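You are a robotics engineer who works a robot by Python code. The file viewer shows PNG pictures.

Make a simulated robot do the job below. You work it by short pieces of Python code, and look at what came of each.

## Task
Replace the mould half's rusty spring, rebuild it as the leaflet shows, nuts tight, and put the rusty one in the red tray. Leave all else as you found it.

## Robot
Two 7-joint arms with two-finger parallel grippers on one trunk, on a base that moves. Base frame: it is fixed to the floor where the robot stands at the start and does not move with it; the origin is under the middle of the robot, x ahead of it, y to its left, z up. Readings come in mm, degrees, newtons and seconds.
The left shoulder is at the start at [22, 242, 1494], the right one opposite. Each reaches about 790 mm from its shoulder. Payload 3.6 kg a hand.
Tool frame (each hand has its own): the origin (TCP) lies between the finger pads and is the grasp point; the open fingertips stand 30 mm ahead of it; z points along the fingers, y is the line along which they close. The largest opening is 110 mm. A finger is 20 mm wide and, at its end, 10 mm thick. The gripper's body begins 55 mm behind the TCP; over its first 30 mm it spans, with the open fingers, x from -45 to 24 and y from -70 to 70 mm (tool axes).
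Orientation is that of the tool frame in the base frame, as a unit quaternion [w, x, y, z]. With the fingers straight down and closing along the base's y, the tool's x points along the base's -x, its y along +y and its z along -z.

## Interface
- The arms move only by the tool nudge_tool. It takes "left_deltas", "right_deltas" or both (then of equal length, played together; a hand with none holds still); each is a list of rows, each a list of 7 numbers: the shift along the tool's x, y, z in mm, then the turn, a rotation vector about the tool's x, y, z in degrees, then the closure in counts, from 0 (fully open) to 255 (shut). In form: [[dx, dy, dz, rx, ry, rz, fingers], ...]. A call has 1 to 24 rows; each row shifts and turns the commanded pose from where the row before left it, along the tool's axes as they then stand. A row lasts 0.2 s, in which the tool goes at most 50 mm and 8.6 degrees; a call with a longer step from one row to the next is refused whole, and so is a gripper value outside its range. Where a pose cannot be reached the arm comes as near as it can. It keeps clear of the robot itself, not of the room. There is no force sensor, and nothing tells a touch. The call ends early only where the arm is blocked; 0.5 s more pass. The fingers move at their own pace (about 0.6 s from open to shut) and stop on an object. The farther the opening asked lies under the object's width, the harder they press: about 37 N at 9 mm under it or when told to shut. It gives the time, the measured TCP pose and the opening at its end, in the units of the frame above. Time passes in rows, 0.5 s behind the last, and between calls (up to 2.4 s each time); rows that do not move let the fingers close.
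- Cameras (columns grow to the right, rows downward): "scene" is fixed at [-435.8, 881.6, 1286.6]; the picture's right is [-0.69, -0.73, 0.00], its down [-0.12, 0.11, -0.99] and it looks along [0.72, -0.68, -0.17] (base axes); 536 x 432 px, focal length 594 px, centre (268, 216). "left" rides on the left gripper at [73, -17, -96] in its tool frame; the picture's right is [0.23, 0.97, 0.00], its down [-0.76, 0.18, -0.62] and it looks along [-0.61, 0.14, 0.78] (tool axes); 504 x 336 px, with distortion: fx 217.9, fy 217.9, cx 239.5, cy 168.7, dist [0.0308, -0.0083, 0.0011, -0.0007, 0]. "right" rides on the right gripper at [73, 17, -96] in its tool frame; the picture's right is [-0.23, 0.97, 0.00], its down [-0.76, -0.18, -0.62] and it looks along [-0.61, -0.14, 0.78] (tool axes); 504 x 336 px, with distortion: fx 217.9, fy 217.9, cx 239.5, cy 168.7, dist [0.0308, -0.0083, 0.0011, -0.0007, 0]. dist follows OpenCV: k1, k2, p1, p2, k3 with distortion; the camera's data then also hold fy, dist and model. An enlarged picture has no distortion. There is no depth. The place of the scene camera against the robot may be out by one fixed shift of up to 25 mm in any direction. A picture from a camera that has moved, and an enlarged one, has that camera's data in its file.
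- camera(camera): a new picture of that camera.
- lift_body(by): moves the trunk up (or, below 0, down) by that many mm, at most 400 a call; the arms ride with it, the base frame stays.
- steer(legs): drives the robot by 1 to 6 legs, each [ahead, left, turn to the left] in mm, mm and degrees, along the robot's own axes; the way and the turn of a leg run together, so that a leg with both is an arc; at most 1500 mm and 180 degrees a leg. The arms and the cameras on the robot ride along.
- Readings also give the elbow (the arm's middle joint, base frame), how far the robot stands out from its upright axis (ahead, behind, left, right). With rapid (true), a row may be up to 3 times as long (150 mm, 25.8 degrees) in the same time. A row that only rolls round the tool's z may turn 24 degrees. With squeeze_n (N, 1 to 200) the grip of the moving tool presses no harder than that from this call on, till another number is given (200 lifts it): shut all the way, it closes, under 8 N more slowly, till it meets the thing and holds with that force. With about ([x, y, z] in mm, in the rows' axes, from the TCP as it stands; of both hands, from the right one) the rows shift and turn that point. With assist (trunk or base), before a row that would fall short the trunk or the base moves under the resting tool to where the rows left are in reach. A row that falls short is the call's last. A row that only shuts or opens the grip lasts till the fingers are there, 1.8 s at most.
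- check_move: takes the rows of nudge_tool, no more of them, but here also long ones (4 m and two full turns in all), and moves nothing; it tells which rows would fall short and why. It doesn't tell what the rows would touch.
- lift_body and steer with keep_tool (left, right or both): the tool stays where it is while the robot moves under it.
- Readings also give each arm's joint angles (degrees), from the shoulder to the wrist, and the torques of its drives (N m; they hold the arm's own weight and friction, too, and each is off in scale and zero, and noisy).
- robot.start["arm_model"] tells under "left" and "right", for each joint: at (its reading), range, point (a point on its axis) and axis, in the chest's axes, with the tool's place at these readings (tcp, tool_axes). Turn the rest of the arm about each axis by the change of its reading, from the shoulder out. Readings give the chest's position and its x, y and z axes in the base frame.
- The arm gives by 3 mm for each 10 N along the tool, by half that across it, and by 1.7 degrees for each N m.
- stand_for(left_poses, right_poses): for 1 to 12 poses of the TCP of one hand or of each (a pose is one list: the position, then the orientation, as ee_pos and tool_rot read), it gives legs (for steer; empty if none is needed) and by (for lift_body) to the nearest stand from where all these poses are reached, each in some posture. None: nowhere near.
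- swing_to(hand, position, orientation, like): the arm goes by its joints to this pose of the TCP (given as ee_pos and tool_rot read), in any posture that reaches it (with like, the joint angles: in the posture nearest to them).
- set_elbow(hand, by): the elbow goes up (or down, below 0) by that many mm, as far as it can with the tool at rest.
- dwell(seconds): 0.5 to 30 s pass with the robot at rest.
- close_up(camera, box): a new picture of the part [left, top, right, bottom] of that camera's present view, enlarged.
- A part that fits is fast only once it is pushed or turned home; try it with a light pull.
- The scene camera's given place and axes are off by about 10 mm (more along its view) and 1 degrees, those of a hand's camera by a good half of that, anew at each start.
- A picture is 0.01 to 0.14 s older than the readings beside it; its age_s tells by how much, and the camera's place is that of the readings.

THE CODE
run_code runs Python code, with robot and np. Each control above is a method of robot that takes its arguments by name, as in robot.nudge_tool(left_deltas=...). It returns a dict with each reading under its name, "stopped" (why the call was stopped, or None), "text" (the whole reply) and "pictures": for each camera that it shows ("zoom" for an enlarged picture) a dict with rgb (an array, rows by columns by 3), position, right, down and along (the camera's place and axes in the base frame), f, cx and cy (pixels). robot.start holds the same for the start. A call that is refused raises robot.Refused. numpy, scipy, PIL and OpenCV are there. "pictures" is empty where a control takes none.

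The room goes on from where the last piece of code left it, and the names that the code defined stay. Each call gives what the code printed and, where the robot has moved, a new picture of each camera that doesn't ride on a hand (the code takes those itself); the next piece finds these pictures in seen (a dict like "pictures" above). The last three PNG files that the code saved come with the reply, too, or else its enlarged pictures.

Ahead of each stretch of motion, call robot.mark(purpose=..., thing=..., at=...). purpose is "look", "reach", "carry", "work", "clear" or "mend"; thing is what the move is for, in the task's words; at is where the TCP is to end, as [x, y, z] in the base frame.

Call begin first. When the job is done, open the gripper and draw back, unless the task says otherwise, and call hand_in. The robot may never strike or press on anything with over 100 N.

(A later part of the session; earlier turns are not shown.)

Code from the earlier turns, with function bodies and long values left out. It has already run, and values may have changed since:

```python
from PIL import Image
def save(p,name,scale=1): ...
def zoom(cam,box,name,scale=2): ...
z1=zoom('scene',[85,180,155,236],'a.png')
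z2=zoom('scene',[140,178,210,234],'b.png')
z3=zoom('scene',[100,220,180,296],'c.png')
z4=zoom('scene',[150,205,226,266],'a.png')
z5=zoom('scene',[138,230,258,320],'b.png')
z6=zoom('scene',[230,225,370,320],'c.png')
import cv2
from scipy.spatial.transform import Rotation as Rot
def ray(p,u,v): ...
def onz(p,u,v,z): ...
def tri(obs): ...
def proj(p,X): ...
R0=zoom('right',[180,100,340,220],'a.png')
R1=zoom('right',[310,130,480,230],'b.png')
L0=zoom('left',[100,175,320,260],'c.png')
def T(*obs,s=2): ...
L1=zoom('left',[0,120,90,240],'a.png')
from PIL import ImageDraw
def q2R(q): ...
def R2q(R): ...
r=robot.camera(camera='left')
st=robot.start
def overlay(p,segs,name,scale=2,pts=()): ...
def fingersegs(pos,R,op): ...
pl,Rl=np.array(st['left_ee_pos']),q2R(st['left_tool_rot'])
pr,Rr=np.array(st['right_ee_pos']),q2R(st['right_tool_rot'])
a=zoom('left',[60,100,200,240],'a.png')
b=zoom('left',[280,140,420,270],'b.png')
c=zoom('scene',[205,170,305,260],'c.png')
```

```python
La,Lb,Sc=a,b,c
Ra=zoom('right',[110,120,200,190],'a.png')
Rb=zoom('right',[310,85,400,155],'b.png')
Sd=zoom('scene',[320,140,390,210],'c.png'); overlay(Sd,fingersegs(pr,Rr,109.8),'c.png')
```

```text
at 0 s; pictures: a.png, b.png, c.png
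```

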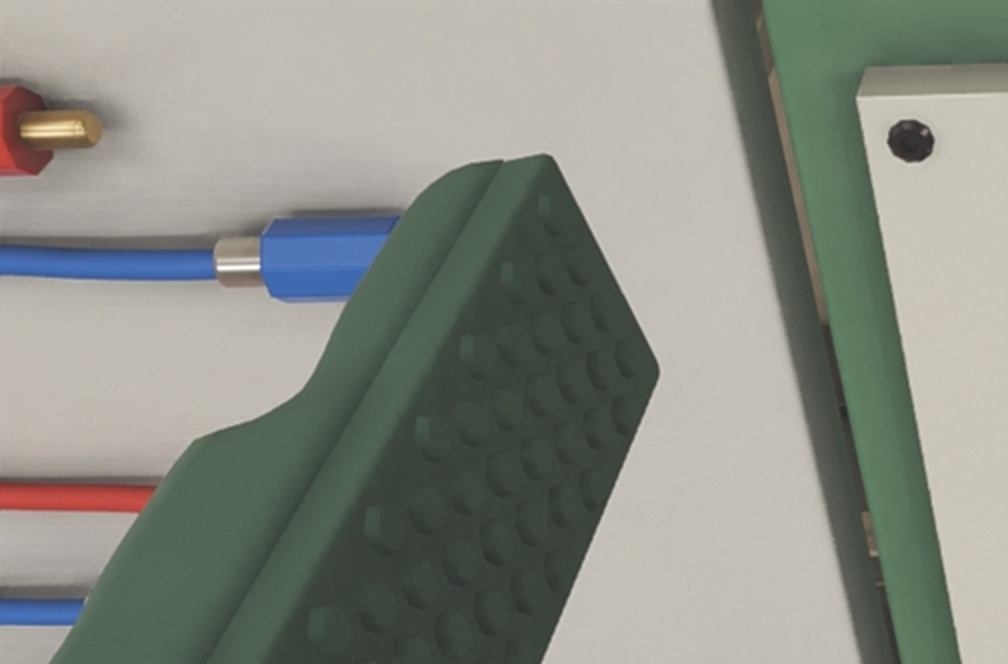

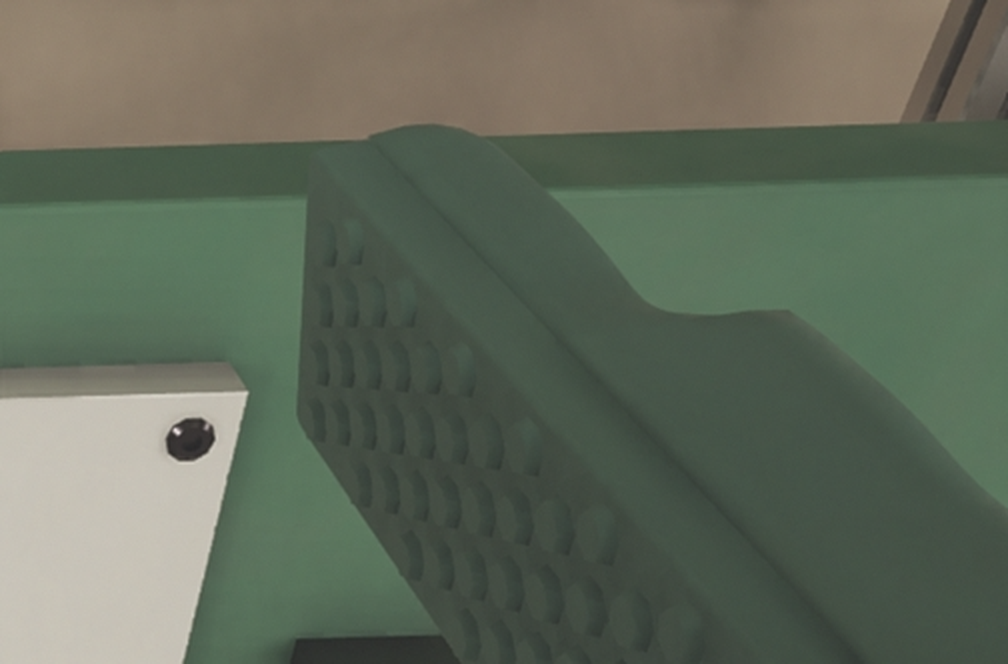

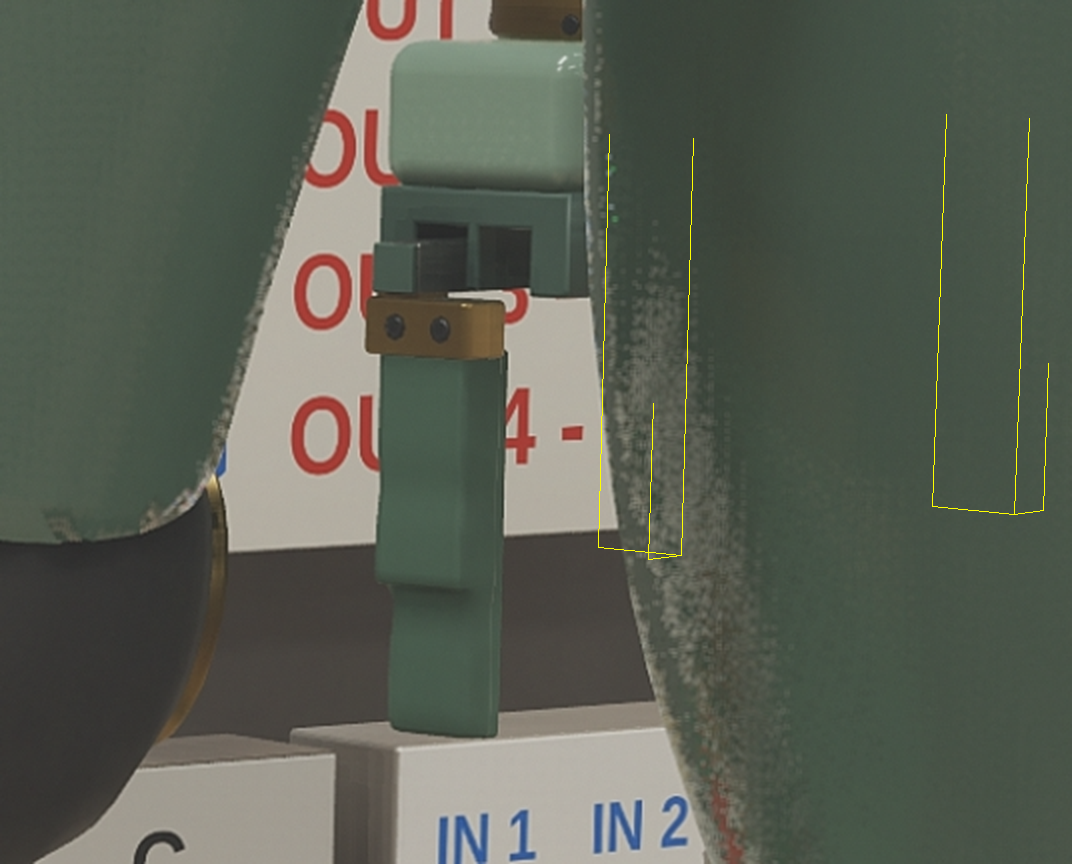

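```python
from scipy.optimize import least_squares
def tag(p,cam): p['cam']=cam; return p
for p in(z1,z2,z3,z4,z5,z6,Sc,Sd): tag(p,'scene')
for p in(L0,L1,La,Lb): tag(p,'left')
for p in(R0,R1,Ra,Rb): tag(p,'right')
Sf=tag(zoom('scene',[30,265,160,345],'x.png'),'scene')
CAL={c:np.zeros(6) for c in('scene','left','right')}
def corr(p,cal=None):
    c=(cal or CAL)[p['cam']]
    R=np.stack([p['right'],p['down'],p['along']],1)
    U,_,Vt=np.linalg.svd(R); R=U@Vt
    q=dict(p); q['position']=np.array(p['position'])+R@c[:3]
    R2=R@Rot.from_rotvec(np.radians(c[3:])).as_matrix()
    q['right'],q['down'],q['along']=R2.T
    return q
OBS=[]
def ob(p,name,u,v,sig=2.,s=2): OBS.append((p,name,u/s,v/s,sig/s))
fix={}
def fing(name,pos,R,loc): fix[name]=pos+R@np.array(loc,float); return name
h=54.8
ob(La,fing('l-+',pl,Rl,(10,-h,30)),606,102,4);ob(La,fing('l--',pl,Rl,(-10,-h,30)),608,222,4)
ob(Lb,fing('l++',pl,Rl,(10,h,30)),355,78,4);ob(Lb,fing('l+-',pl,Rl,(-10,h,30)),294,186,4)
ob(Sc,'l++',317,728,4);ob(Sc,'l--',660,644,4);ob(Sc,'l-+',718,656,6)
h=54.9
ob(Ra,fing('r-+',pr,Rr,(10,-h,30)),549,150,6);ob(Ra,fing('r--',pr,Rr,(-10,-h,30)),661,373,6)
ob(Rb,fing('r++',pr,Rr,(10,h,30)),312,147,6);ob(Rb,fing('r+-',pr,Rr,(-10,h,30)),296,415,6)
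ob(Sd,'r++',498,737,4)
for n,l in {'bsNL':[(z6,374,581),(R0,842,173),(L1,443,175),(Rb,190,439)],'bsNR':[(z6,917,487),(R0,165,192),(Ra,911,141)],
 'bcNL':[(z6,367,598),(R0,875,146),(L1,480,160)],'bcNR':[(z6,956,494),(R0,134,166)],
 'sptop':[(z6,606,427),(R0,487,318)],
 'h1':[(z6,309,512),(R0,714,375),(L1,358,338)],'h2':[(z6,442,490),(R0,568,378),(L1,164,288)],'h3':[(z6,570,469),(R0,424,381)],
 'h5':[(z6,304,375),(L1,87,554)],'h4':[(z6,181,393)],'h6':[(z6,421,358)],
 'p1':[(z6,264,399),(L1,208,518)],'p2':[(z6,388,381),(L1,29,478),(R0,429,597)],
 'msNL':[(z5,224,664),(R1,858,206),(L0,460,339)],'msNR':[(z5,970,542),(R1,176,221),(R0,940,341)],'msFR':[(R1,114,424),(R0,882,525)],'msFL':[(z5,84,580)],
 'mcNL':[(z5,207,689),(L0,492,324),(R1,914,170)],'mcNR':[(z5,1031,556),(R1,152,190)],'mcFL':[(z5,28,579)],
 'mbNL':[(z5,208,745),(L0,495,303),(R1,884,146)],'mbNR':[(z5,1031,603),(R1,136,165)],
 'fNR':[(Sf,827,548),(L0,729,293)],'fNL':[(Sf,454,614),(L0,907,347)],
 }.items():
    for p,u,v in l: ob(p,n,u,v,2.5)
groups={'zb':['bcNL','bcNR','h1','h2','h3','h4','h5','h6'],'zbs':['bsNL','bsNR'],'zms':['msNL','msNR','msFR','msFL'],'zm':['mcNL','mcNR','mcFL'],'zt':['mbNL','mbNR'],'zp':['p1','p2'],'zf':['fNR','fNL']}
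PTS={}
def bundle(verbose=True):
    names=sorted({o[1] for o in OBS if o[1] not in fix})
    gz={n:g for g,l in groups.items() for n in l}; gs=sorted({gz[n] for n in names if n in gz})
    x0=[*CAL['scene'],*CAL['left'],*CAL['right']]
    for n in names:
        if n not in PTS:
            o=[o for o in OBS if o[1]==n][0]; PTS[n]=onz(corr(o[0]),o[2],o[3],830)
        x0+=list(PTS[n])
    def unpack(x):
        cal={'scene':x[:6],'left':x[6:12],'right':x[12:18]}
        P={n:x[18+3*i:21+3*i] for i,n in enumerate(names)}; return cal,P
    def res(x,det=False):
        cal,P=unpack(x); r=[]; cache={}
        for p,n,u,v,s in OBS:
            if id(p) not in cache: cache[id(p)]=corr(p,cal)
            r.append((proj(cache[id(p)],fix[n] if n in fix else P[n])[0]-[u,v])/s)
        if det: return r
        r=list(np.concatenate(r))
        r+=list(cal['scene']/[20,20,25,1,1,1])+list(cal['left']/[6,6,6,.6,.6,.6])+list(cal['right']/[6,6,6,.6,.6,.6])
        for g in gs:
            zs=np.array([P[n][2] for n in groups[g] if n in P]); r+=list((zs-zs.mean())/0.1)
        return np.array(r)
    s=least_squares(res,np.array(x0,float),x_scale='jac')
    cal,P=unpack(s.x); CAL.update({k:v.copy() for k,v in cal.items()}); PTS.update({k:v.copy() for k,v in P.items()})
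    cov=np.linalg.pinv(s.jac.T@s.jac); sd=np.sqrt(np.diag(cov))
    if verbose:
        print('chi2',2*s.cost,'n',len(s.fun)-len(s.x))
        for i,c in enumerate(('scene','left','right')): print(c,CAL[c],sd[6*i:6*i+6])
        for i,n in enumerate(names): print(n,P[n],sd[18+3*i:21+3*i])
        for o,r in zip(OBS,res(s.x,True)):
            if np.linalg.norm(r)>2.5: print('bad',o[0]['cam'],o[1],r)
bundle()
```

```text
chi2 32.03782075000591 n 85
scene [ 26.39 -11.82  -5.54   0.86   0.31  -0.4 ] [4.88 4.4  7.53 0.2  0.23 0.17]
left [ 1.76 -7.54 -2.44 -0.11 -0.02  0.14] [0.61 0.78 0.66 0.27 0.19 0.13]
right [-4.89  4.18  3.58 -0.12  0.28 -0.53] [0.48 0.82 0.51 0.31 0.15 0.13]
bcNL [ 597.45 -173.66  870.55] [2.14 0.87 2.04]
bcNR [ 548.98 -429.08  870.56] [2.14 1.67 2.05]
bsNL [ 605.33 -185.3   871.99] [2.13 0.79 1.84]
bsNR [ 560.95 -421.46  871.99] [2.07 1.44 1.85]
fNL [694.14 307.83 869.99] [2.68 2.53 2.01]
fNR [675.94 208.84 869.98] [2.58 1.98 2.01]
h1 [ 688.58 -234.56  870.56] [2.87 1.1  2.05]
h2 [ 677.95 -291.77  870.56] [2.87 1.23 2.05]
h3 [ 666.71 -348.56  870.56] [2.94 1.47 2.05]
h4 [ 853.43 -321.73  870.56] [5.91 4.1  2.05]
h5 [ 845.46 -382.28  870.56] [4.65 2.51 2.05]
h6 [ 832.91 -436.62  870.56] [5.78 4.48 2.05]
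mbNL [720.44  99.1  857.52] [2.94 1.58 2.17]
mbNR [ 672.48 -157.25  857.52] [2.66 1.09 2.16]
mcFL [846.4   76.71 872.33] [5.14 2.83 2.09]
mcNL [720.71  98.59 872.33] [2.88 1.57 2.08]
mcNR [ 672.45 -156.81  872.32] [2.59 1.06 2.08]
msFL [830.32  68.   873.78] [4.86 2.69 2.11]
msFR [ 787.61 -166.58  873.78] [3.74 1.24 2.11]
msNL [733.04  84.68 873.78] [2.96 1.56 2.11]
msNR [ 688.36 -147.81  873.79] [2.66 1.   2.1 ]
p1 [ 795.68 -313.34  879.85] [4.51 2.24 2.84]
p2 [ 784.64 -370.22  879.85] [4.26 2.01 2.84]
sptop [ 619.38 -316.37  901.16] [2.45 1.24 2.06]
at 0 s; pictures: x.png
```

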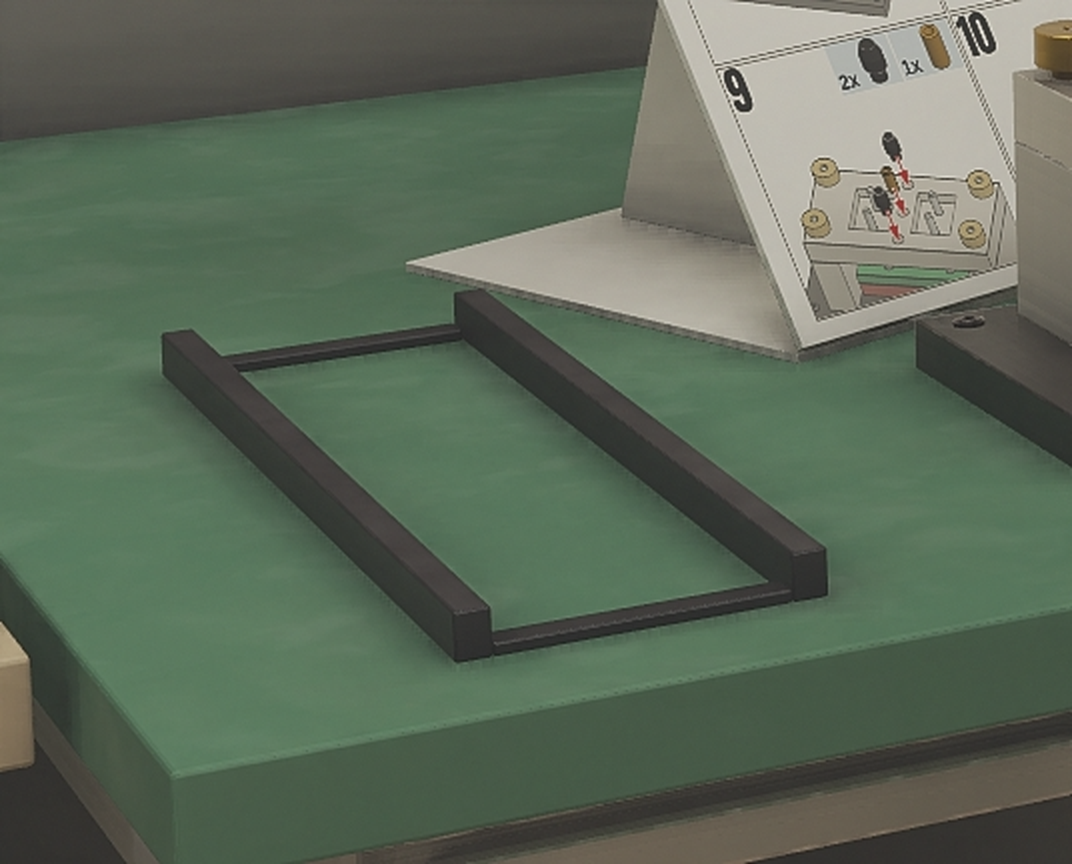

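```python
d=PTS['mcNL']-PTS['mcNR']; th=-np.arctan2(d[0],d[1]); print(np.degrees(th),np.linalg.norm(d))
ef=np.array([np.cos(th),np.sin(th),0]); ea=np.array([-np.sin(th),np.cos(th),0]); ez=np.array([0,0,1.])
RM=np.stack([ef,ea,ez],1)
OM=(PTS['mcNL']+PTS['mcNR'])/2+ef*((PTS['mcFL']-PTS['mcNL'])@ef)/2; OM[2]=0
def W(f,a,z): return OM+RM@np.array([f,a,z])
def M(X): return RM.T@(np.array(X)-OM)
print(OM)
def oz(p,u,v,z,s=2): return onz(corr(p),u/s,v/s,z)
def onplane(p,u,v,axis,val,s=2):
    o,d=ray(corr(p),u/s,v/s); o=M(o); d=RM.T@d; return o+d*(val-o[axis])/d[axis]
zb=872.3
c1=M(oz(z5,287,657,zb)); c2=M(oz(z5,924,555,zb)); c3=M(oz(z5,139,573,zb)); print('spacer corners',c1,c2,c3, M(oz(z5,386,642,zb)),M(oz(z5,835,567,zb)))
for nm,(u,v) in {'top NL':(283,381),'joint NL':(284,461),'top NR':(923,296),'joint NR':(923,370)}.items(): print(nm,onplane(z5,u,v,0,c1[0]))
zt=onplane(z5,283,381,0,c1[0])[2]
print('top FL',M(oz(z5,134,310,zt)))
print('insert L base',M(oz(z5,399,342,zt)),M(oz(z5,533,325,zt)),'insert R base',M(oz(z5,745,297,zt)))
i1=M(oz(z5,399,342,zt)); print('insert top',onplane(z5,399,300,0,i1[0])); zi=onplane(z5,399,300,0,i1[0])[2]; print(M(oz(z5,316,264,zi)))
for zz in (zt+14,zt+16,zt+18):
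    print(zz,[M(oz(z5,u,v,zz)) for u,v in[(307,307),(202,260),(852,241),(733,199)]])
print('leader base front',M(oz(z5,594,333,zt)))
print('tray',[M(oz(z6,u,v,857.5)) for u,v in[(331,349),(90,383)]])
print('leaflet foot',M(oz(Sf,800,355,857.5)),M(oz(Sf,407,265,859)))
print('bench corner',M(oz(Sf,174,777,857.5)),M(oz(z6,1058,543,857.5)))
for n in PTS: print(n,M(PTS[n]))
```

```text
-10.69958960158105 259.9212075019471
[759.26 -40.95   0.  ]
spacer corners [-46.71  99.21 872.3 ] [ -48.34 -102.75  872.3 ] [ 53.22 102.03 872.3 ] [-47.7   69.99 872.3 ] [-46.01 -73.95 872.3 ]
top NL [-46.71  98.95 950.24]
joint NL [-46.71  99.07 927.78]
top NR [ -46.71 -103.28  950.25]
joint NR [ -46.71 -103.3   927.96]
top FL [ 54.5  101.28 950.24]
insert L base [-21.03  52.6  950.24] [-21.52  11.06 950.24] insert R base [-21.06 -57.89 950.24]
insert top [-21.03  52.42 962.34]
[ 33.76  53.46 962.34]
964.2399463302411 [array([-23.46,  81.4 , 964.24]), array([ 47.56,  82.93, 964.24]), array([-26.04, -91.06, 964.24]), array([ 45.  , -89.43, 964.24])]
966.2399463302411 [array([-31.46,  84.88, 966.24]), array([ 39.14,  86.4 , 966.24]), array([-34.02, -86.55, 966.24]), array([ 36.59, -84.93, 966.24])]
968.2399463302411 [array([-39.45,  88.36, 968.24]), array([ 30.72,  89.88, 968.24]), array([-42.01, -82.04, 968.24]), array([ 28.19, -80.43, 968.24])]
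leader base front [-39.34   0.61 950.24]
tray [array([ 225.55, -383.17,  857.5 ]), array([ 224.93, -263.33,  857.5 ])]
leaflet foot [ 94.46 159.01 857.5 ] [260.15 236.4  859.  ]
bench corner [-174.77  411.78  857.5 ] [-169.53 -439.47  857.5 ]
bcNL [-134.35 -160.44  870.55]
bcNR [-134.56 -420.42  870.56]
bsNL [-124.45 -170.42  871.99]
bsNR [-124.22 -410.71  871.99]
fNL [-128.74  330.63  869.99]
fNR [-128.25  229.98  869.98]
h1 [ -33.51 -203.36  870.56]
h2 [ -33.33 -261.55  870.56]
h3 [ -33.83 -319.44  870.56]
h4 [ 144.67 -258.41  870.56]
h5 [ 148.07 -319.39  870.56]
h6 [ 145.83 -375.12  870.56]
mbNL [-64.15 130.41 857.52]
mbNR [ -63.68 -130.39  857.52]
mcFL [ 63.79 131.79 872.33]
mcNL [-63.79 129.96 872.33]
mcNR [ -63.79 -129.96  872.32]
msFL [ 49.6  120.26 873.78]
msFR [  51.18 -118.18  873.78]
msNL [-49.09 118.58 873.78]
msNR [ -49.83 -118.16  873.79]
p1 [  86.36 -260.89  879.85]
p2 [  86.07 -318.84  879.85]
sptop [ -86.31 -296.6   901.16]
at 0 s; pictures: none, as the robot has not moved
```

```python
D0=np.diag([-1.,1,-1])
thd=np.degrees(th)
def Rt(yaw,tilt=0):  # yaw relative to the mould frame, tilt leans the fingers forward
    return RM@Rot.from_euler('y',-tilt,degrees=True).as_matrix()@Rot.from_euler('z',yaw,degrees=True).as_matrix()@D0
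def pose(X,R): return [float(x) for x in X]+R2q(R)
Ls=[pose(W(-35,86,985),Rt(0)),pose(W(35,86,985),Rt(0)),pose(W(35,86,1040),Rt(0)),pose(W(0,0,960),Rt(90)),pose(W(0,0,1030),Rt(90)),pose(W(-40,180,895),Rt(0))]
Rs=[pose(W(-35,-86,985),Rt(0)),pose(W(35,-86,985),Rt(0)),pose(W(35,-86,1040),Rt(0)),pose(W(0,-56,935),Rt(90)),pose(W(-86,-297,905),Rt(90)),pose(W(25,-200,905),Rt(0))]
print(robot.stand_for(left_poses=Ls,right_poses=Rs)['text'])
print(robot.stand_for(left_poses=Ls,right_poses=Rs+[pose(W(270,-320,905),Rt(0))])['text'])
print(robot.stand_for(left_poses=Ls,right_poses=Rs+[pose(W(270,-320,905),Rt(0,30))])['text'])
a=zoom('scene',[300,300,536,432],'a.png')
b=zoom('scene',[20,290,380,432],'b.png')
c=zoom('scene',[220,235,290,280],'c.png')
print(M([0,0,0]))
```

```text
legs: [[300.0, -75.0, 0.0]]
by: -300.0
legs: [[450.0, 0.0, 0.0]]
by: -200.0
legs: [[450.0, 0.0, 0.0]]
by: -200.0
[-753.66 -100.72    0.  ]
at 0 s; pictures: scene, a.png, b.png, c.png
```

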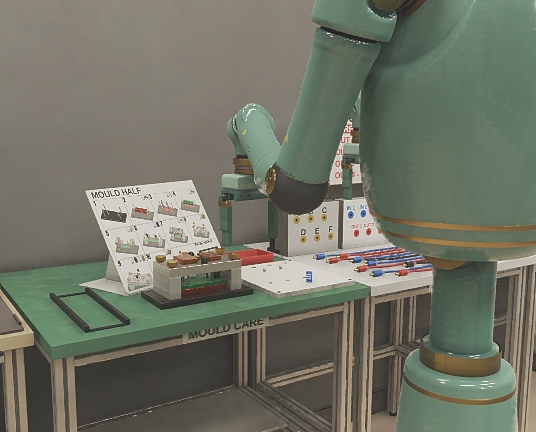

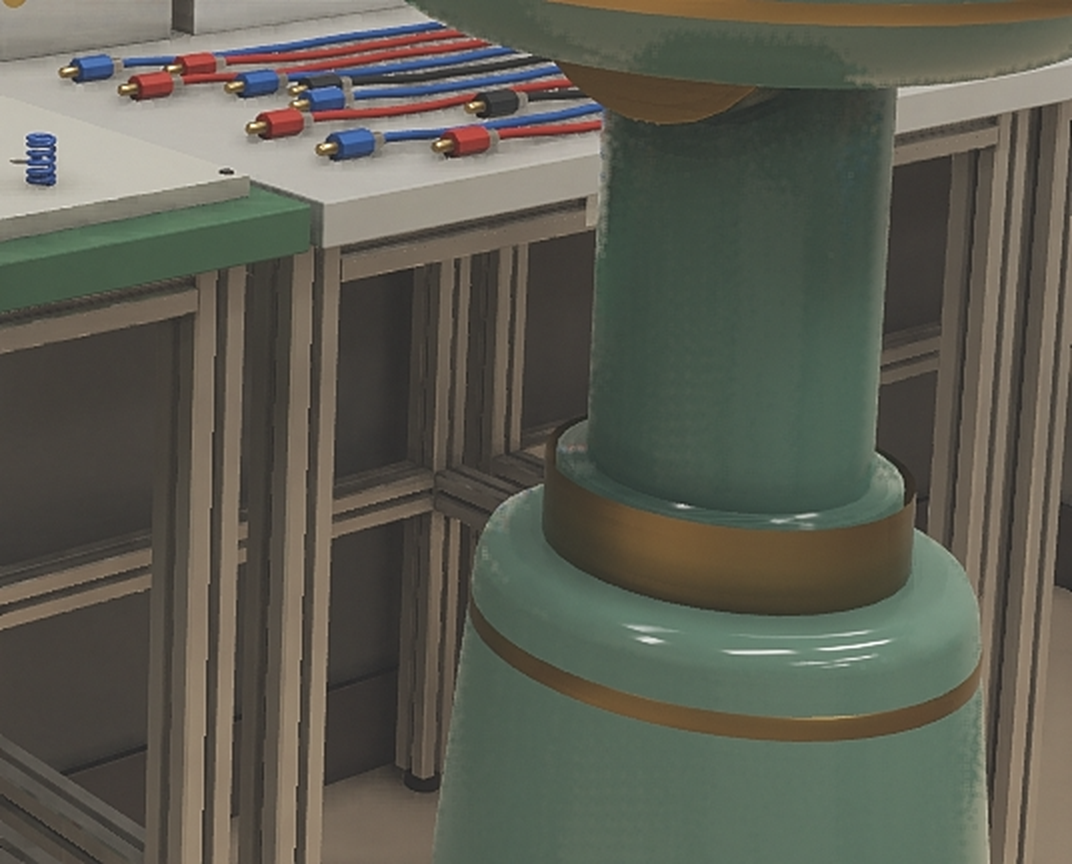

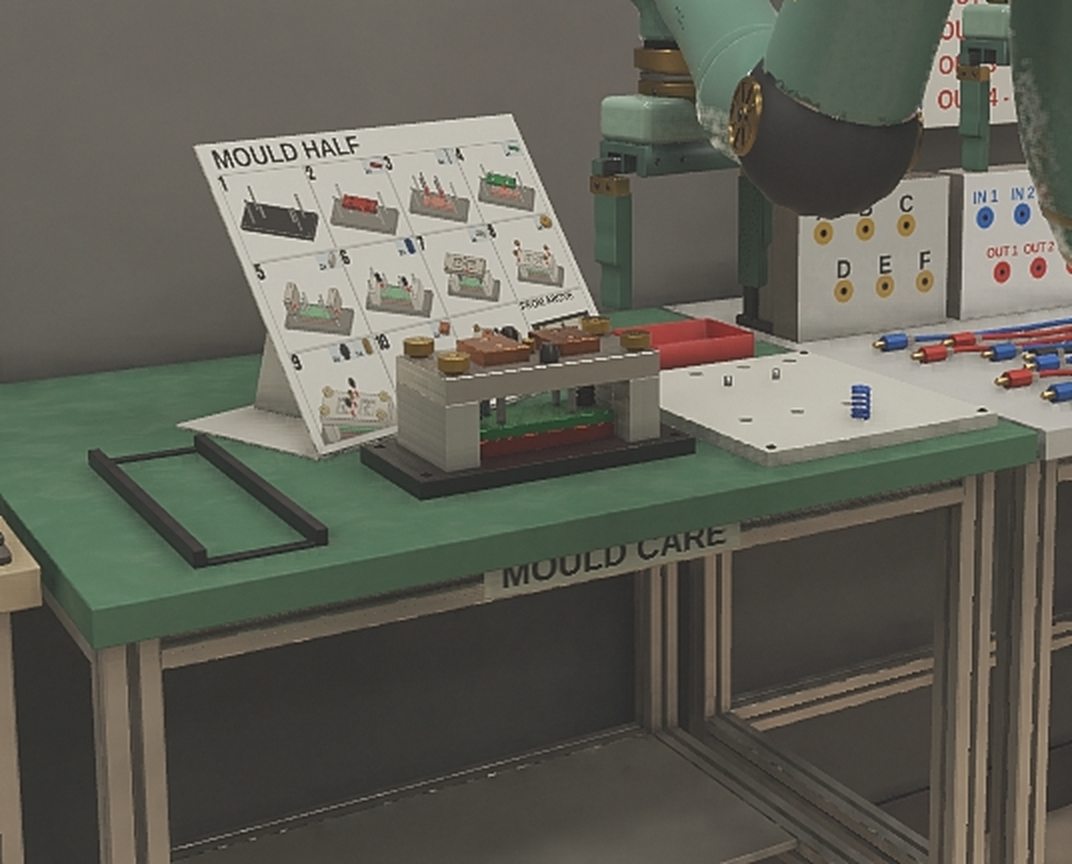

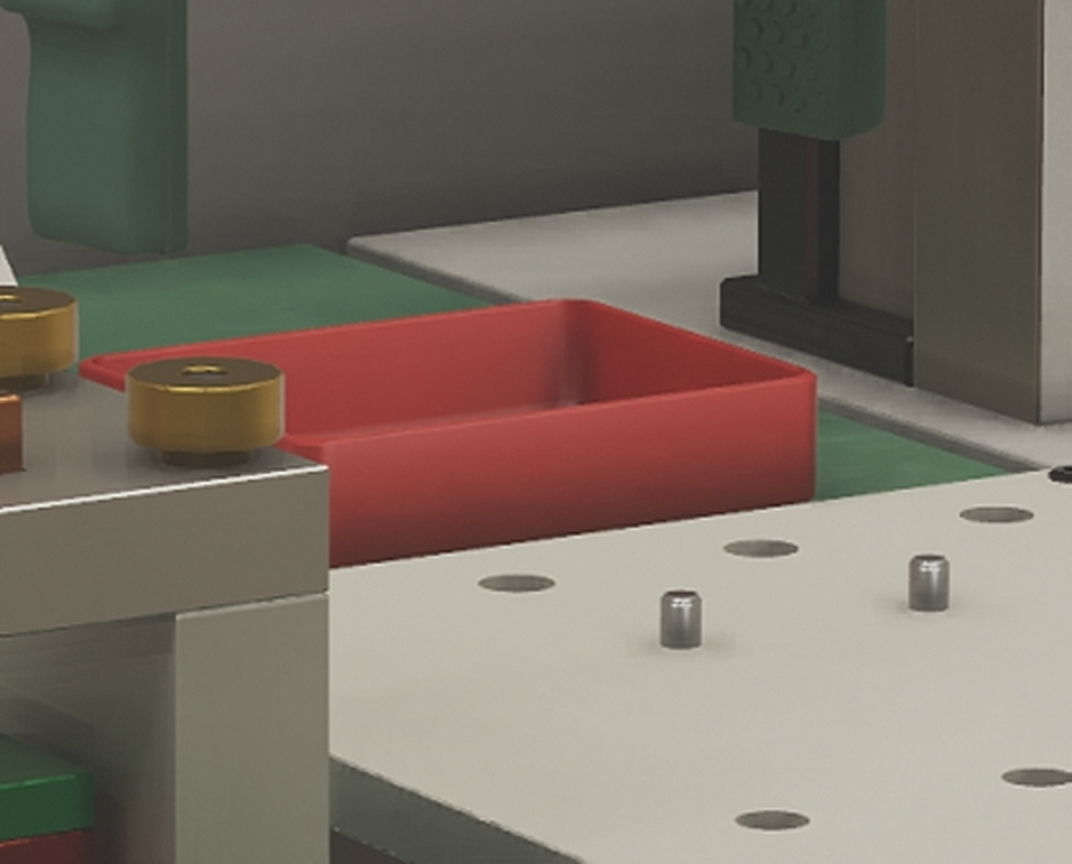

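```python
Sb=tag(b,'scene'); St=tag(c,'scene')
def line_fz(obs):
    A=[];B=[]
    for p,u,v in obs:
        o,d=ray(corr(p),u/2,v/2); o=M(o); d=RM.T@d; n=np.array([d[2],-d[0]]); n/=np.linalg.norm(n); A.append(n);B.append(n@o[[0,2]])
    return np.linalg.lstsq(np.array(A),np.array(B),rcond=None)[0]
print('shelf front',line_fz([(Sb,796,846),(L0,560,43)]))
print('leaflet top-left',onplane(Sb,195,146,1,159),'top right',onplane(Sb,513,114,0,onplane(Sb,195,146,1,159)[0]))
c0=M(oz(St,815,497,857.5)); print('tray',c0,onplane(St,815,377,0,c0[0])); zz=onplane(St,815,377,0,c0[0])[2]
print([M(oz(St,u,v,zz)) for u,v in[(580,299),(82,362),(310,443)]])
print('box',M(oz(St,1042,423,857.5)),M(oz(St,915,392,857.5)),M(oz(St,722,325,857.5)))
AM=robot.start['arm_model']
def fk(hand,q):
    m=AM[hand]; R=np.eye(3); t=np.zeros(3); pts=[]
    for i in range(7):
        a=np.array(m['axis'][i]);a=a/np.linalg.norm(a); p=np.array(m['point'][i]); pts.append(R@p+t)
        Ri=Rot.from_rotvec(a*np.radians(q[i]-m['at'][i])).as_matrix()
        t=t+R@(p-Ri@p); R=R@Ri
    return R@np.array(m['tcp'])+t, R@np.array(m['tool_axes']).T, pts
def ik(hand,X,R,q0,w=0.02):
    lo,hi=np.array(AM[hand]['range']).T; lo=lo.copy();hi=hi.copy(); lo[6]=-720;hi[6]=720
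    def f(q):
        p,Rq,_=fk(hand,q); return np.r_[p-X,np.degrees(Rot.from_matrix(Rq@R.T).as_rotvec())*3,(q-q0)[:6]*w]
    s=least_squares(f,np.clip(q0,lo+.1,hi-.1),bounds=(lo,hi)); return s.x,np.linalg.norm(s.fun[:6])
for (f0,a0,zc) in[(-390,-50,1494),(-390,-50,1414),(-370,-50,1414)]:
    print(f0,a0,zc)
    for hand,PP in(('left',Ls),('right',Rs)):
        for ps in PP:
            X=M(ps[:3])-[f0,a0,zc]; R=RM.T@q2R(ps[3:])
            q,e=ik(hand,X,R,np.array(AM[hand]['at'])); print(hand,M(ps[:3]),np.round(q),round(e,1))
```

```text
shelf front [136.99 320.29]
leaflet top-left [ 440.14  159.   1098.9 ] top right [ 440.14 -197.19 1116.25]
tray [ 224.45 -382.45  857.5 ] [ 224.45 -382.16  883.78]
[array([ 318.94, -381.71,  883.78]), array([ 317.59, -255.07,  883.78]), array([ 224.57, -257.6 ,  883.78])]
box [ 259.1  -465.53  857.5 ] [ 300.09 -459.09  857.5 ] [ 383.37 -460.83  857.5 ]
-390 -50 1494
left [-35.  86. 985.] [  10.    8.  -30.   87.   49. -113.   66.] 0.0
left [ 35.  86. 985.] [  23.    5.  -29.   69.   48. -106.   59.] 0.0
left [  35.   86. 1040.] [  22.    4.  -26.   81.   56. -122.   68.] 0.0
left [  0.   0. 960.] [ 22.  -2. -39.  64.  43. -99. 157.] 0.0
left [   0.    0. 1030.] [  21.   -2.  -36.   79.   52. -120.  167.] 0.0
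left [-40. 180. 895.] [  9.  13. -24.  70.  42. -87.  43.] 0.0
right [-35. -86. 985.] [  6. -23. -10.  77. 125. 106. 160.] 0.0
right [ 35. -86. 985.] [ 22. -23.  -3.  57. 130.  99. 165.] 0.0
right [  35.  -86. 1040.] [ 21. -23.  -7.  70. 123. 115. 156.] 0.0
right [  0. -56. 935.] [ 21. -23.  -8.  47. 136.  86.  87.] 0.0
right [ -86. -297.  905.] [  2. -21.  30.  82. 134.  88.  39.] 0.0
right [  25. -200.  905.] [ 23. -21.  27.  49. 127.  78. 152.] 0.0
-390 -50 1414
left [-35.  86. 985.] [  11.    6.  -26.  101.   64. -138.   81.] 0.0
left [ 35.  86. 985.] [  22.    4.  -25.   85.   60. -130.   72.] 0.0
left [  35.   86. 1040.] [  24.    2.  -21.   92.   73. -151.   86.] 0.0
left [  0.   0. 960.] [  21.   -2.  -36.   81.   54. -123.  169.] 0.0
left [   0.    0. 1030.] [  22.   -5.  -31.   92.   68. -148.  184.] 0.0
left [-40. 180. 895.] [   5.   14.  -18.   90.   50. -109.   53.] 0.0
right [-35. -86. 985.] [  6. -23. -15.  92. 112. 130. 146.] 0.0
right [ 35. -86. 985.] [ 21. -23.  -9.  74. 119. 123. 152.] 0.0
right [  35.  -86. 1040.] [ 22. -23. -12.  82. 109. 140. 140.] 0.0
right [  0. -56. 935.] [ 15. -23. -14.  70. 126. 111.  74.] 0.0
right [ -86. -297.  905.] [ -1. -23.  24. 101. 124. 110.  29.] 0.0
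right [  25. -200.  905.] [ 17. -23.  16.  73. 122. 103. 141.] 0.0
-370 -50 1414
left [-35.  86. 985.] [   7.    7.  -26.  106.   64. -140.   83.] 0.0
left [ 35.  86. 985.] [  19.    5.  -25.   90.   61. -133.   75.] 0.0
left [  35.   86. 1040.] [  21.    2.  -21.   97.   77. -156.   91.] 0.0
left [  0.   0. 960.] [  18.   -1.  -36.   86.   54. -126.  171.] 0.0
left [   0.    0. 1030.] [  18.   -5.  -32.   96.   70. -152.  188.] 0.0
left [-40. 180. 895.] [   1.   15.  -18.   94.   50. -110.   54.] 0.0
right [-35. -86. 985.] [  2. -23. -17.  96. 110. 131. 146.] 0.0
right [ 35. -86. 985.] [ 16. -23. -11.  80. 117. 125. 150.] 0.0
right [  35.  -86. 1040.] [ 19. -23. -13.  87. 105. 144. 137.] 0.0
right [  0. -56. 935.] [ 11. -23. -15.  75. 124. 113.  73.] 0.0
right [ -86. -297.  905.] [ -5. -23.  22. 104. 126. 110.  29.] 0.0
right [  25. -200.  905.] [ 12. -23.  13.  79. 122. 105. 140.] 0.0
at 0 s; pictures: none, as the robot has not moved
```

```python
def brief(r):
    for k in('stopped','t','left_ee_pos','left_opening','left_joint angles','left_joint torques','right_ee_pos','right_opening','right_joint angles','right_joint torques','robot x, y, heading','chest position'):
        if k in r: print(k,r[k])
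robot.mark(purpose='reach',thing="the mould half's nuts",at=[float(x) for x in W(0,50,1043)])
r=robot.steer(legs=[[372,10,-10.7]]); brief(r); print(r['text'])
S=r
print(M(r['left_ee_pos']),M(r['right_ee_pos']))
def cam(c,name=None,scale=2):
    p=tag(robot.camera(camera=c)['pictures'][c],c)
    if name: save(p,name,scale)
    return p
cam('left','a.png');cam('right','b.png')
```

```text
stopped None
t 4.5
left_ee_pos [786.9, 1.7, 1101.2]
left_opening 109.6
left_joint angles [20.4, -0.4, -26.5, 94.3, 68.8, -147.3, 88.3]
left_joint torques [11.14, -2.54, 0.88, 6.21, 0.02, 0.0, -0.04]
right_ee_pos [750.3, -401.0, 1155.8]
right_opening 109.8
right_joint angles [29.4, -12.5, 24.9, 96.5, 84.2, 160.2, 80.2]
right_joint torques [12.41, 0.48, -1.62, 3.97, -0.05, -0.05, 0.02]
robot x, y, heading [370.3, -23.0, -10.0]
chest position [378.7, -23.6, 1493.8]
t: 4.5
left_ee_pos: [786.9, 1.7, 1101.2]
left_tool_rot: [-0.002, 0.088, 0.996, 0.0]
left_opening: 109.6
left_joint angles: [20.4, -0.4, -26.5, 94.3, 68.8, -147.3, 88.3]
left_joint torques: [11.14, -2.54, 0.88, 6.21, 0.02, 0.0, -0.04]
left_elbow: [564.4, 172.3, 1212.6]
right_ee_pos: [750.3, -401.0, 1155.8]
right_tool_rot: [-0.001, 0.089, 0.996, -0.001]
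right_opening: 109.8
right_joint angles: [29.4, -12.5, 24.9, 96.5, 84.2, 160.2, 80.2]
right_joint torques: [12.41, 0.48, -1.62, 3.97, -0.05, -0.05, 0.02]
right_elbow: [534.9, -240.0, 1237.9]
trunk travel left (down, up): [-607.0, 156.0]
robot x, y, heading: [370.3, -23.0, -10.0]
stands out: [487.0, 279.0, 303.0, 375.0]
chest position: [378.7, -23.6, 1493.8]
chest axes: [[0.9841, -0.1775, -0.0071], [0.1775, 0.9841, -0.0003], [0.007, -0.001, 1.0]]
[  19.24   47.04 1101.2 ] [  58.04 -355.45 1155.8 ]
at 5 s; pictures: scene, a.png, b.png
```

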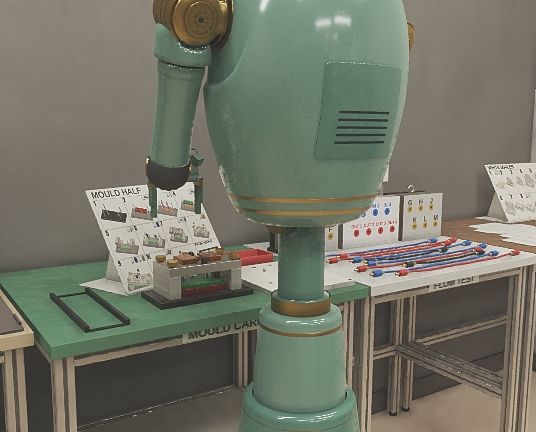

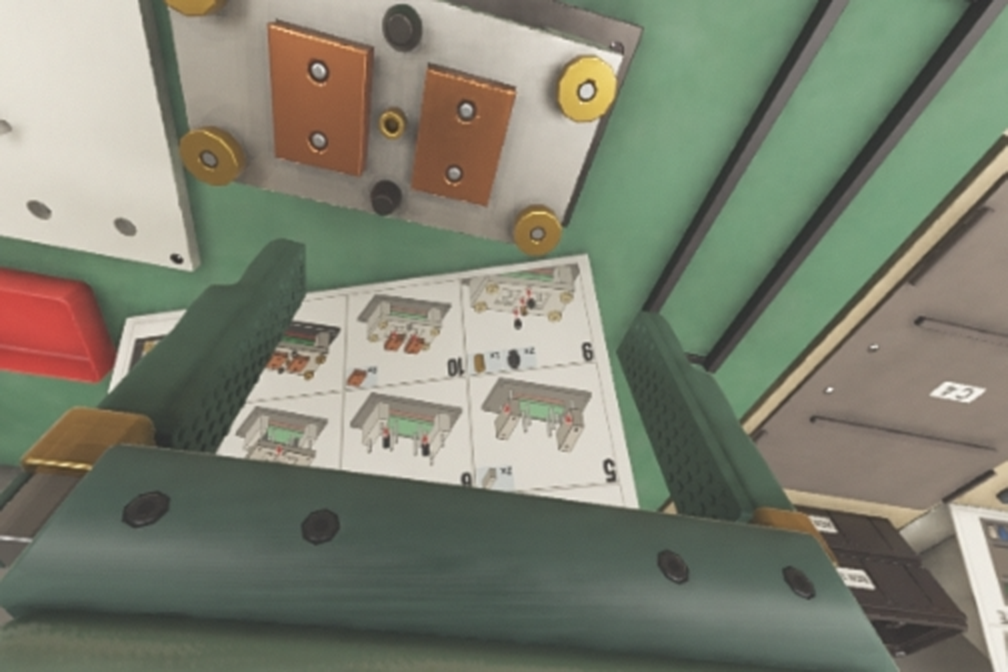

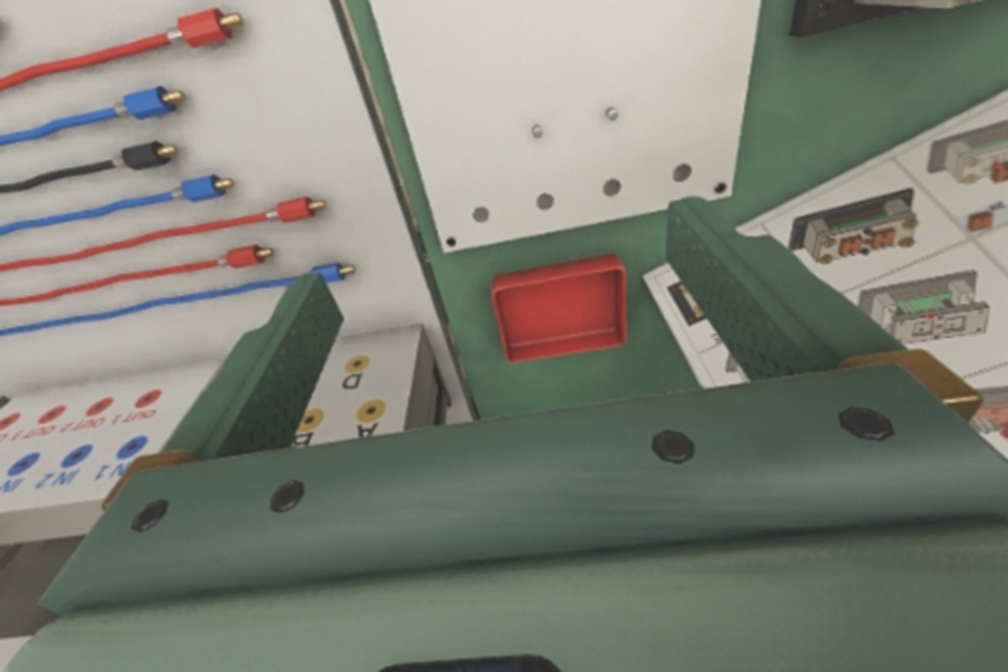

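```python
def zm(c,box,name,scale=2,rot=False):
    z=tag(robot.close_up(camera=c,box=[int(round(b)) for b in box])['pictures']['zoom'],c)
    if name:
        im=Image.fromarray(z['rgb']); im=im.resize((im.width*scale,im.height*scale),Image.LANCZOS)
        if rot: im=im.rotate(180)
        im.save(name)
    return z
def camR(p): return np.stack([p['right'],p['down'],p['along']],1)
for c in('left','right'):
    for s_,p in((st,st['pictures'][c]),(S,cam(c))):
        R=q2R(s_[c+'_tool_rot']); print(c,R.T@(p['position']-np.array(s_[c+'_ee_pos'])),np.round((R.T@camR(p)).T.ravel(),4).tolist(),p['position'])
A1=zm('left',[80,0,330,135],'a.png')
A2=zm('left',[130,125,310,240],'b.png',rot=True)
B1=zm('right',[210,40,380,190],'c.png')
```

```text
left [ 72.89 -17.6  -94.25] [0.2269, 0.9739, -0.0003, -0.7612, 0.1771, -0.6239, -0.6076, 0.1418, 0.7816] [ 327.5   79.5 1197.6]
left [ 74.12 -17.23 -97.2 ] [0.2246, 0.9744, 0.0013, -0.7599, 0.1761, -0.6257, -0.61, 0.1396, 0.78] [ 711.3   -2.3 1198.7]
right [ 73.5   18.09 -95.46] [-0.2271, 0.9739, 0.0022, -0.7622, -0.1763, -0.623, -0.6063, -0.1432, 0.7823] [ 362.7 -288.5 1250.8]
right [ 72.58  16.52 -93.7 ] [-0.2295, 0.9733, -0.0035, -0.7615, -0.1819, -0.6221, -0.6061, -0.1401, 0.7829] [ 682.  -371.7 1249.6]
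at 5 s; pictures: a.png, b.png, c.png
```

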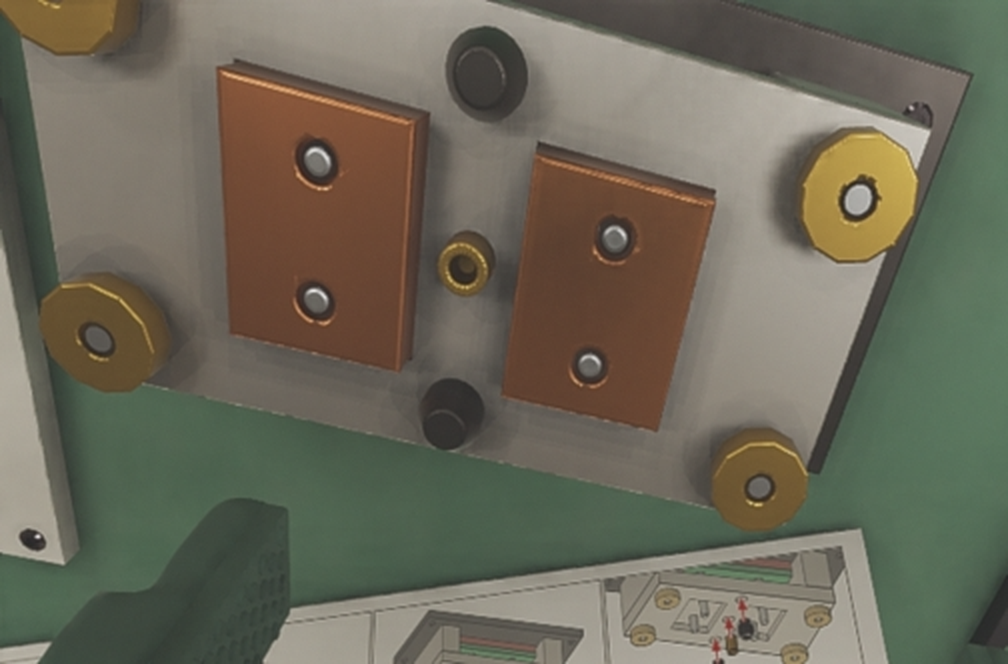

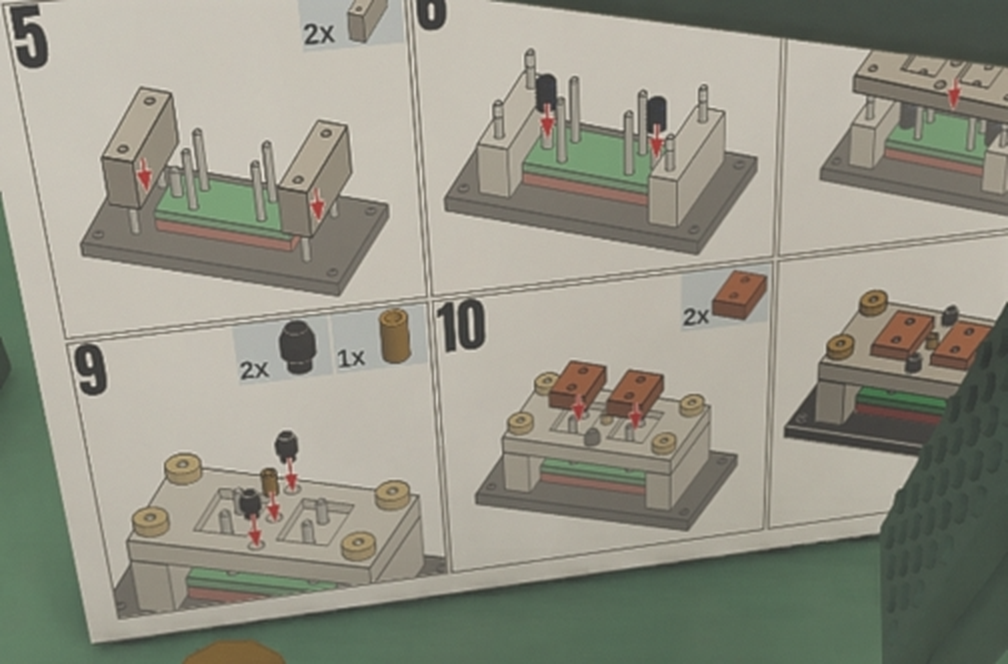

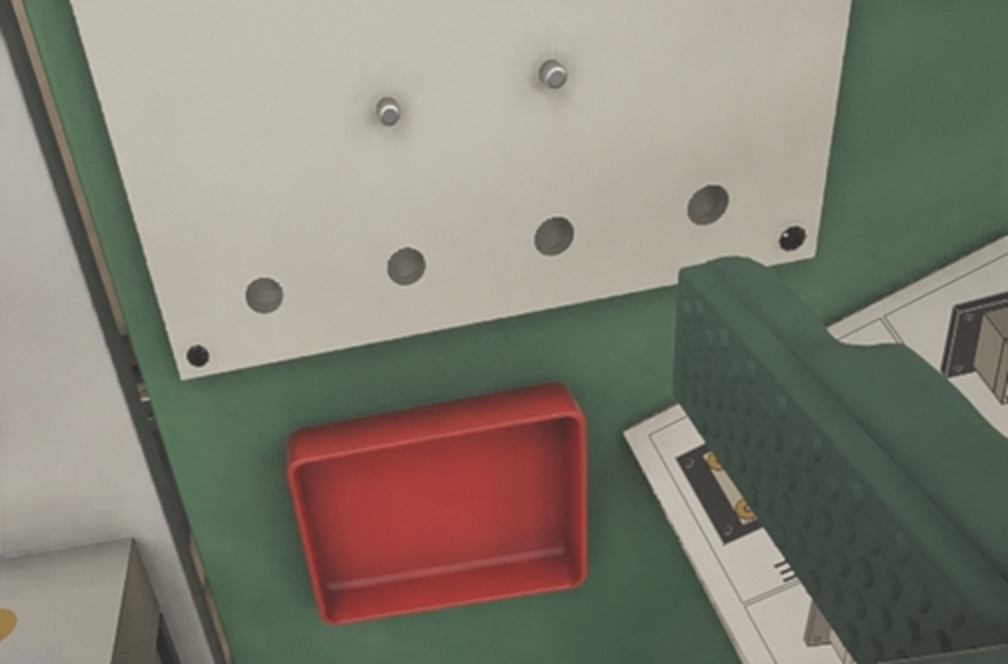

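```python
A3=zm('left',[252,17,336,73],'a.png')
A4=zm('left',[226,86,310,142],'b.png')
A5=zm('left',[130,20,214,76],'c.png')
for n,(u,v) in {'FL':(859,200),'RL':(760,487),'RR':(97,339),'eFR':(317,160),'eRR':(315,300),'eFL':(614,238),'eRL':(590,365),'bush':(464,268),'lF':(481,77),'lR':(445,429)}.items():
    print(n,M(oz(A1,u,v,965.5 if len(n)==2 and n[0]!='l' else 961.5)))
```

```text
FL [-36.7   86.78 965.5 ]
RL [ 36.07  86.97 965.5 ]
RR [ 36.68 -87.39 965.5 ]
eFR [-15.09 -35.28 961.5 ]
eRR [ 15.83 -35.41 961.5 ]
eFL [-15.12  33.91 961.5 ]
eRL [ 15.53  34.26 961.5 ]
bush [ -0.15  -0.2  961.5 ]
lF [-39.27  -0.91 961.5 ]
lR [ 41.52  -0.68 961.5 ]
at 5 s; pictures: a.png, b.png, c.png
```

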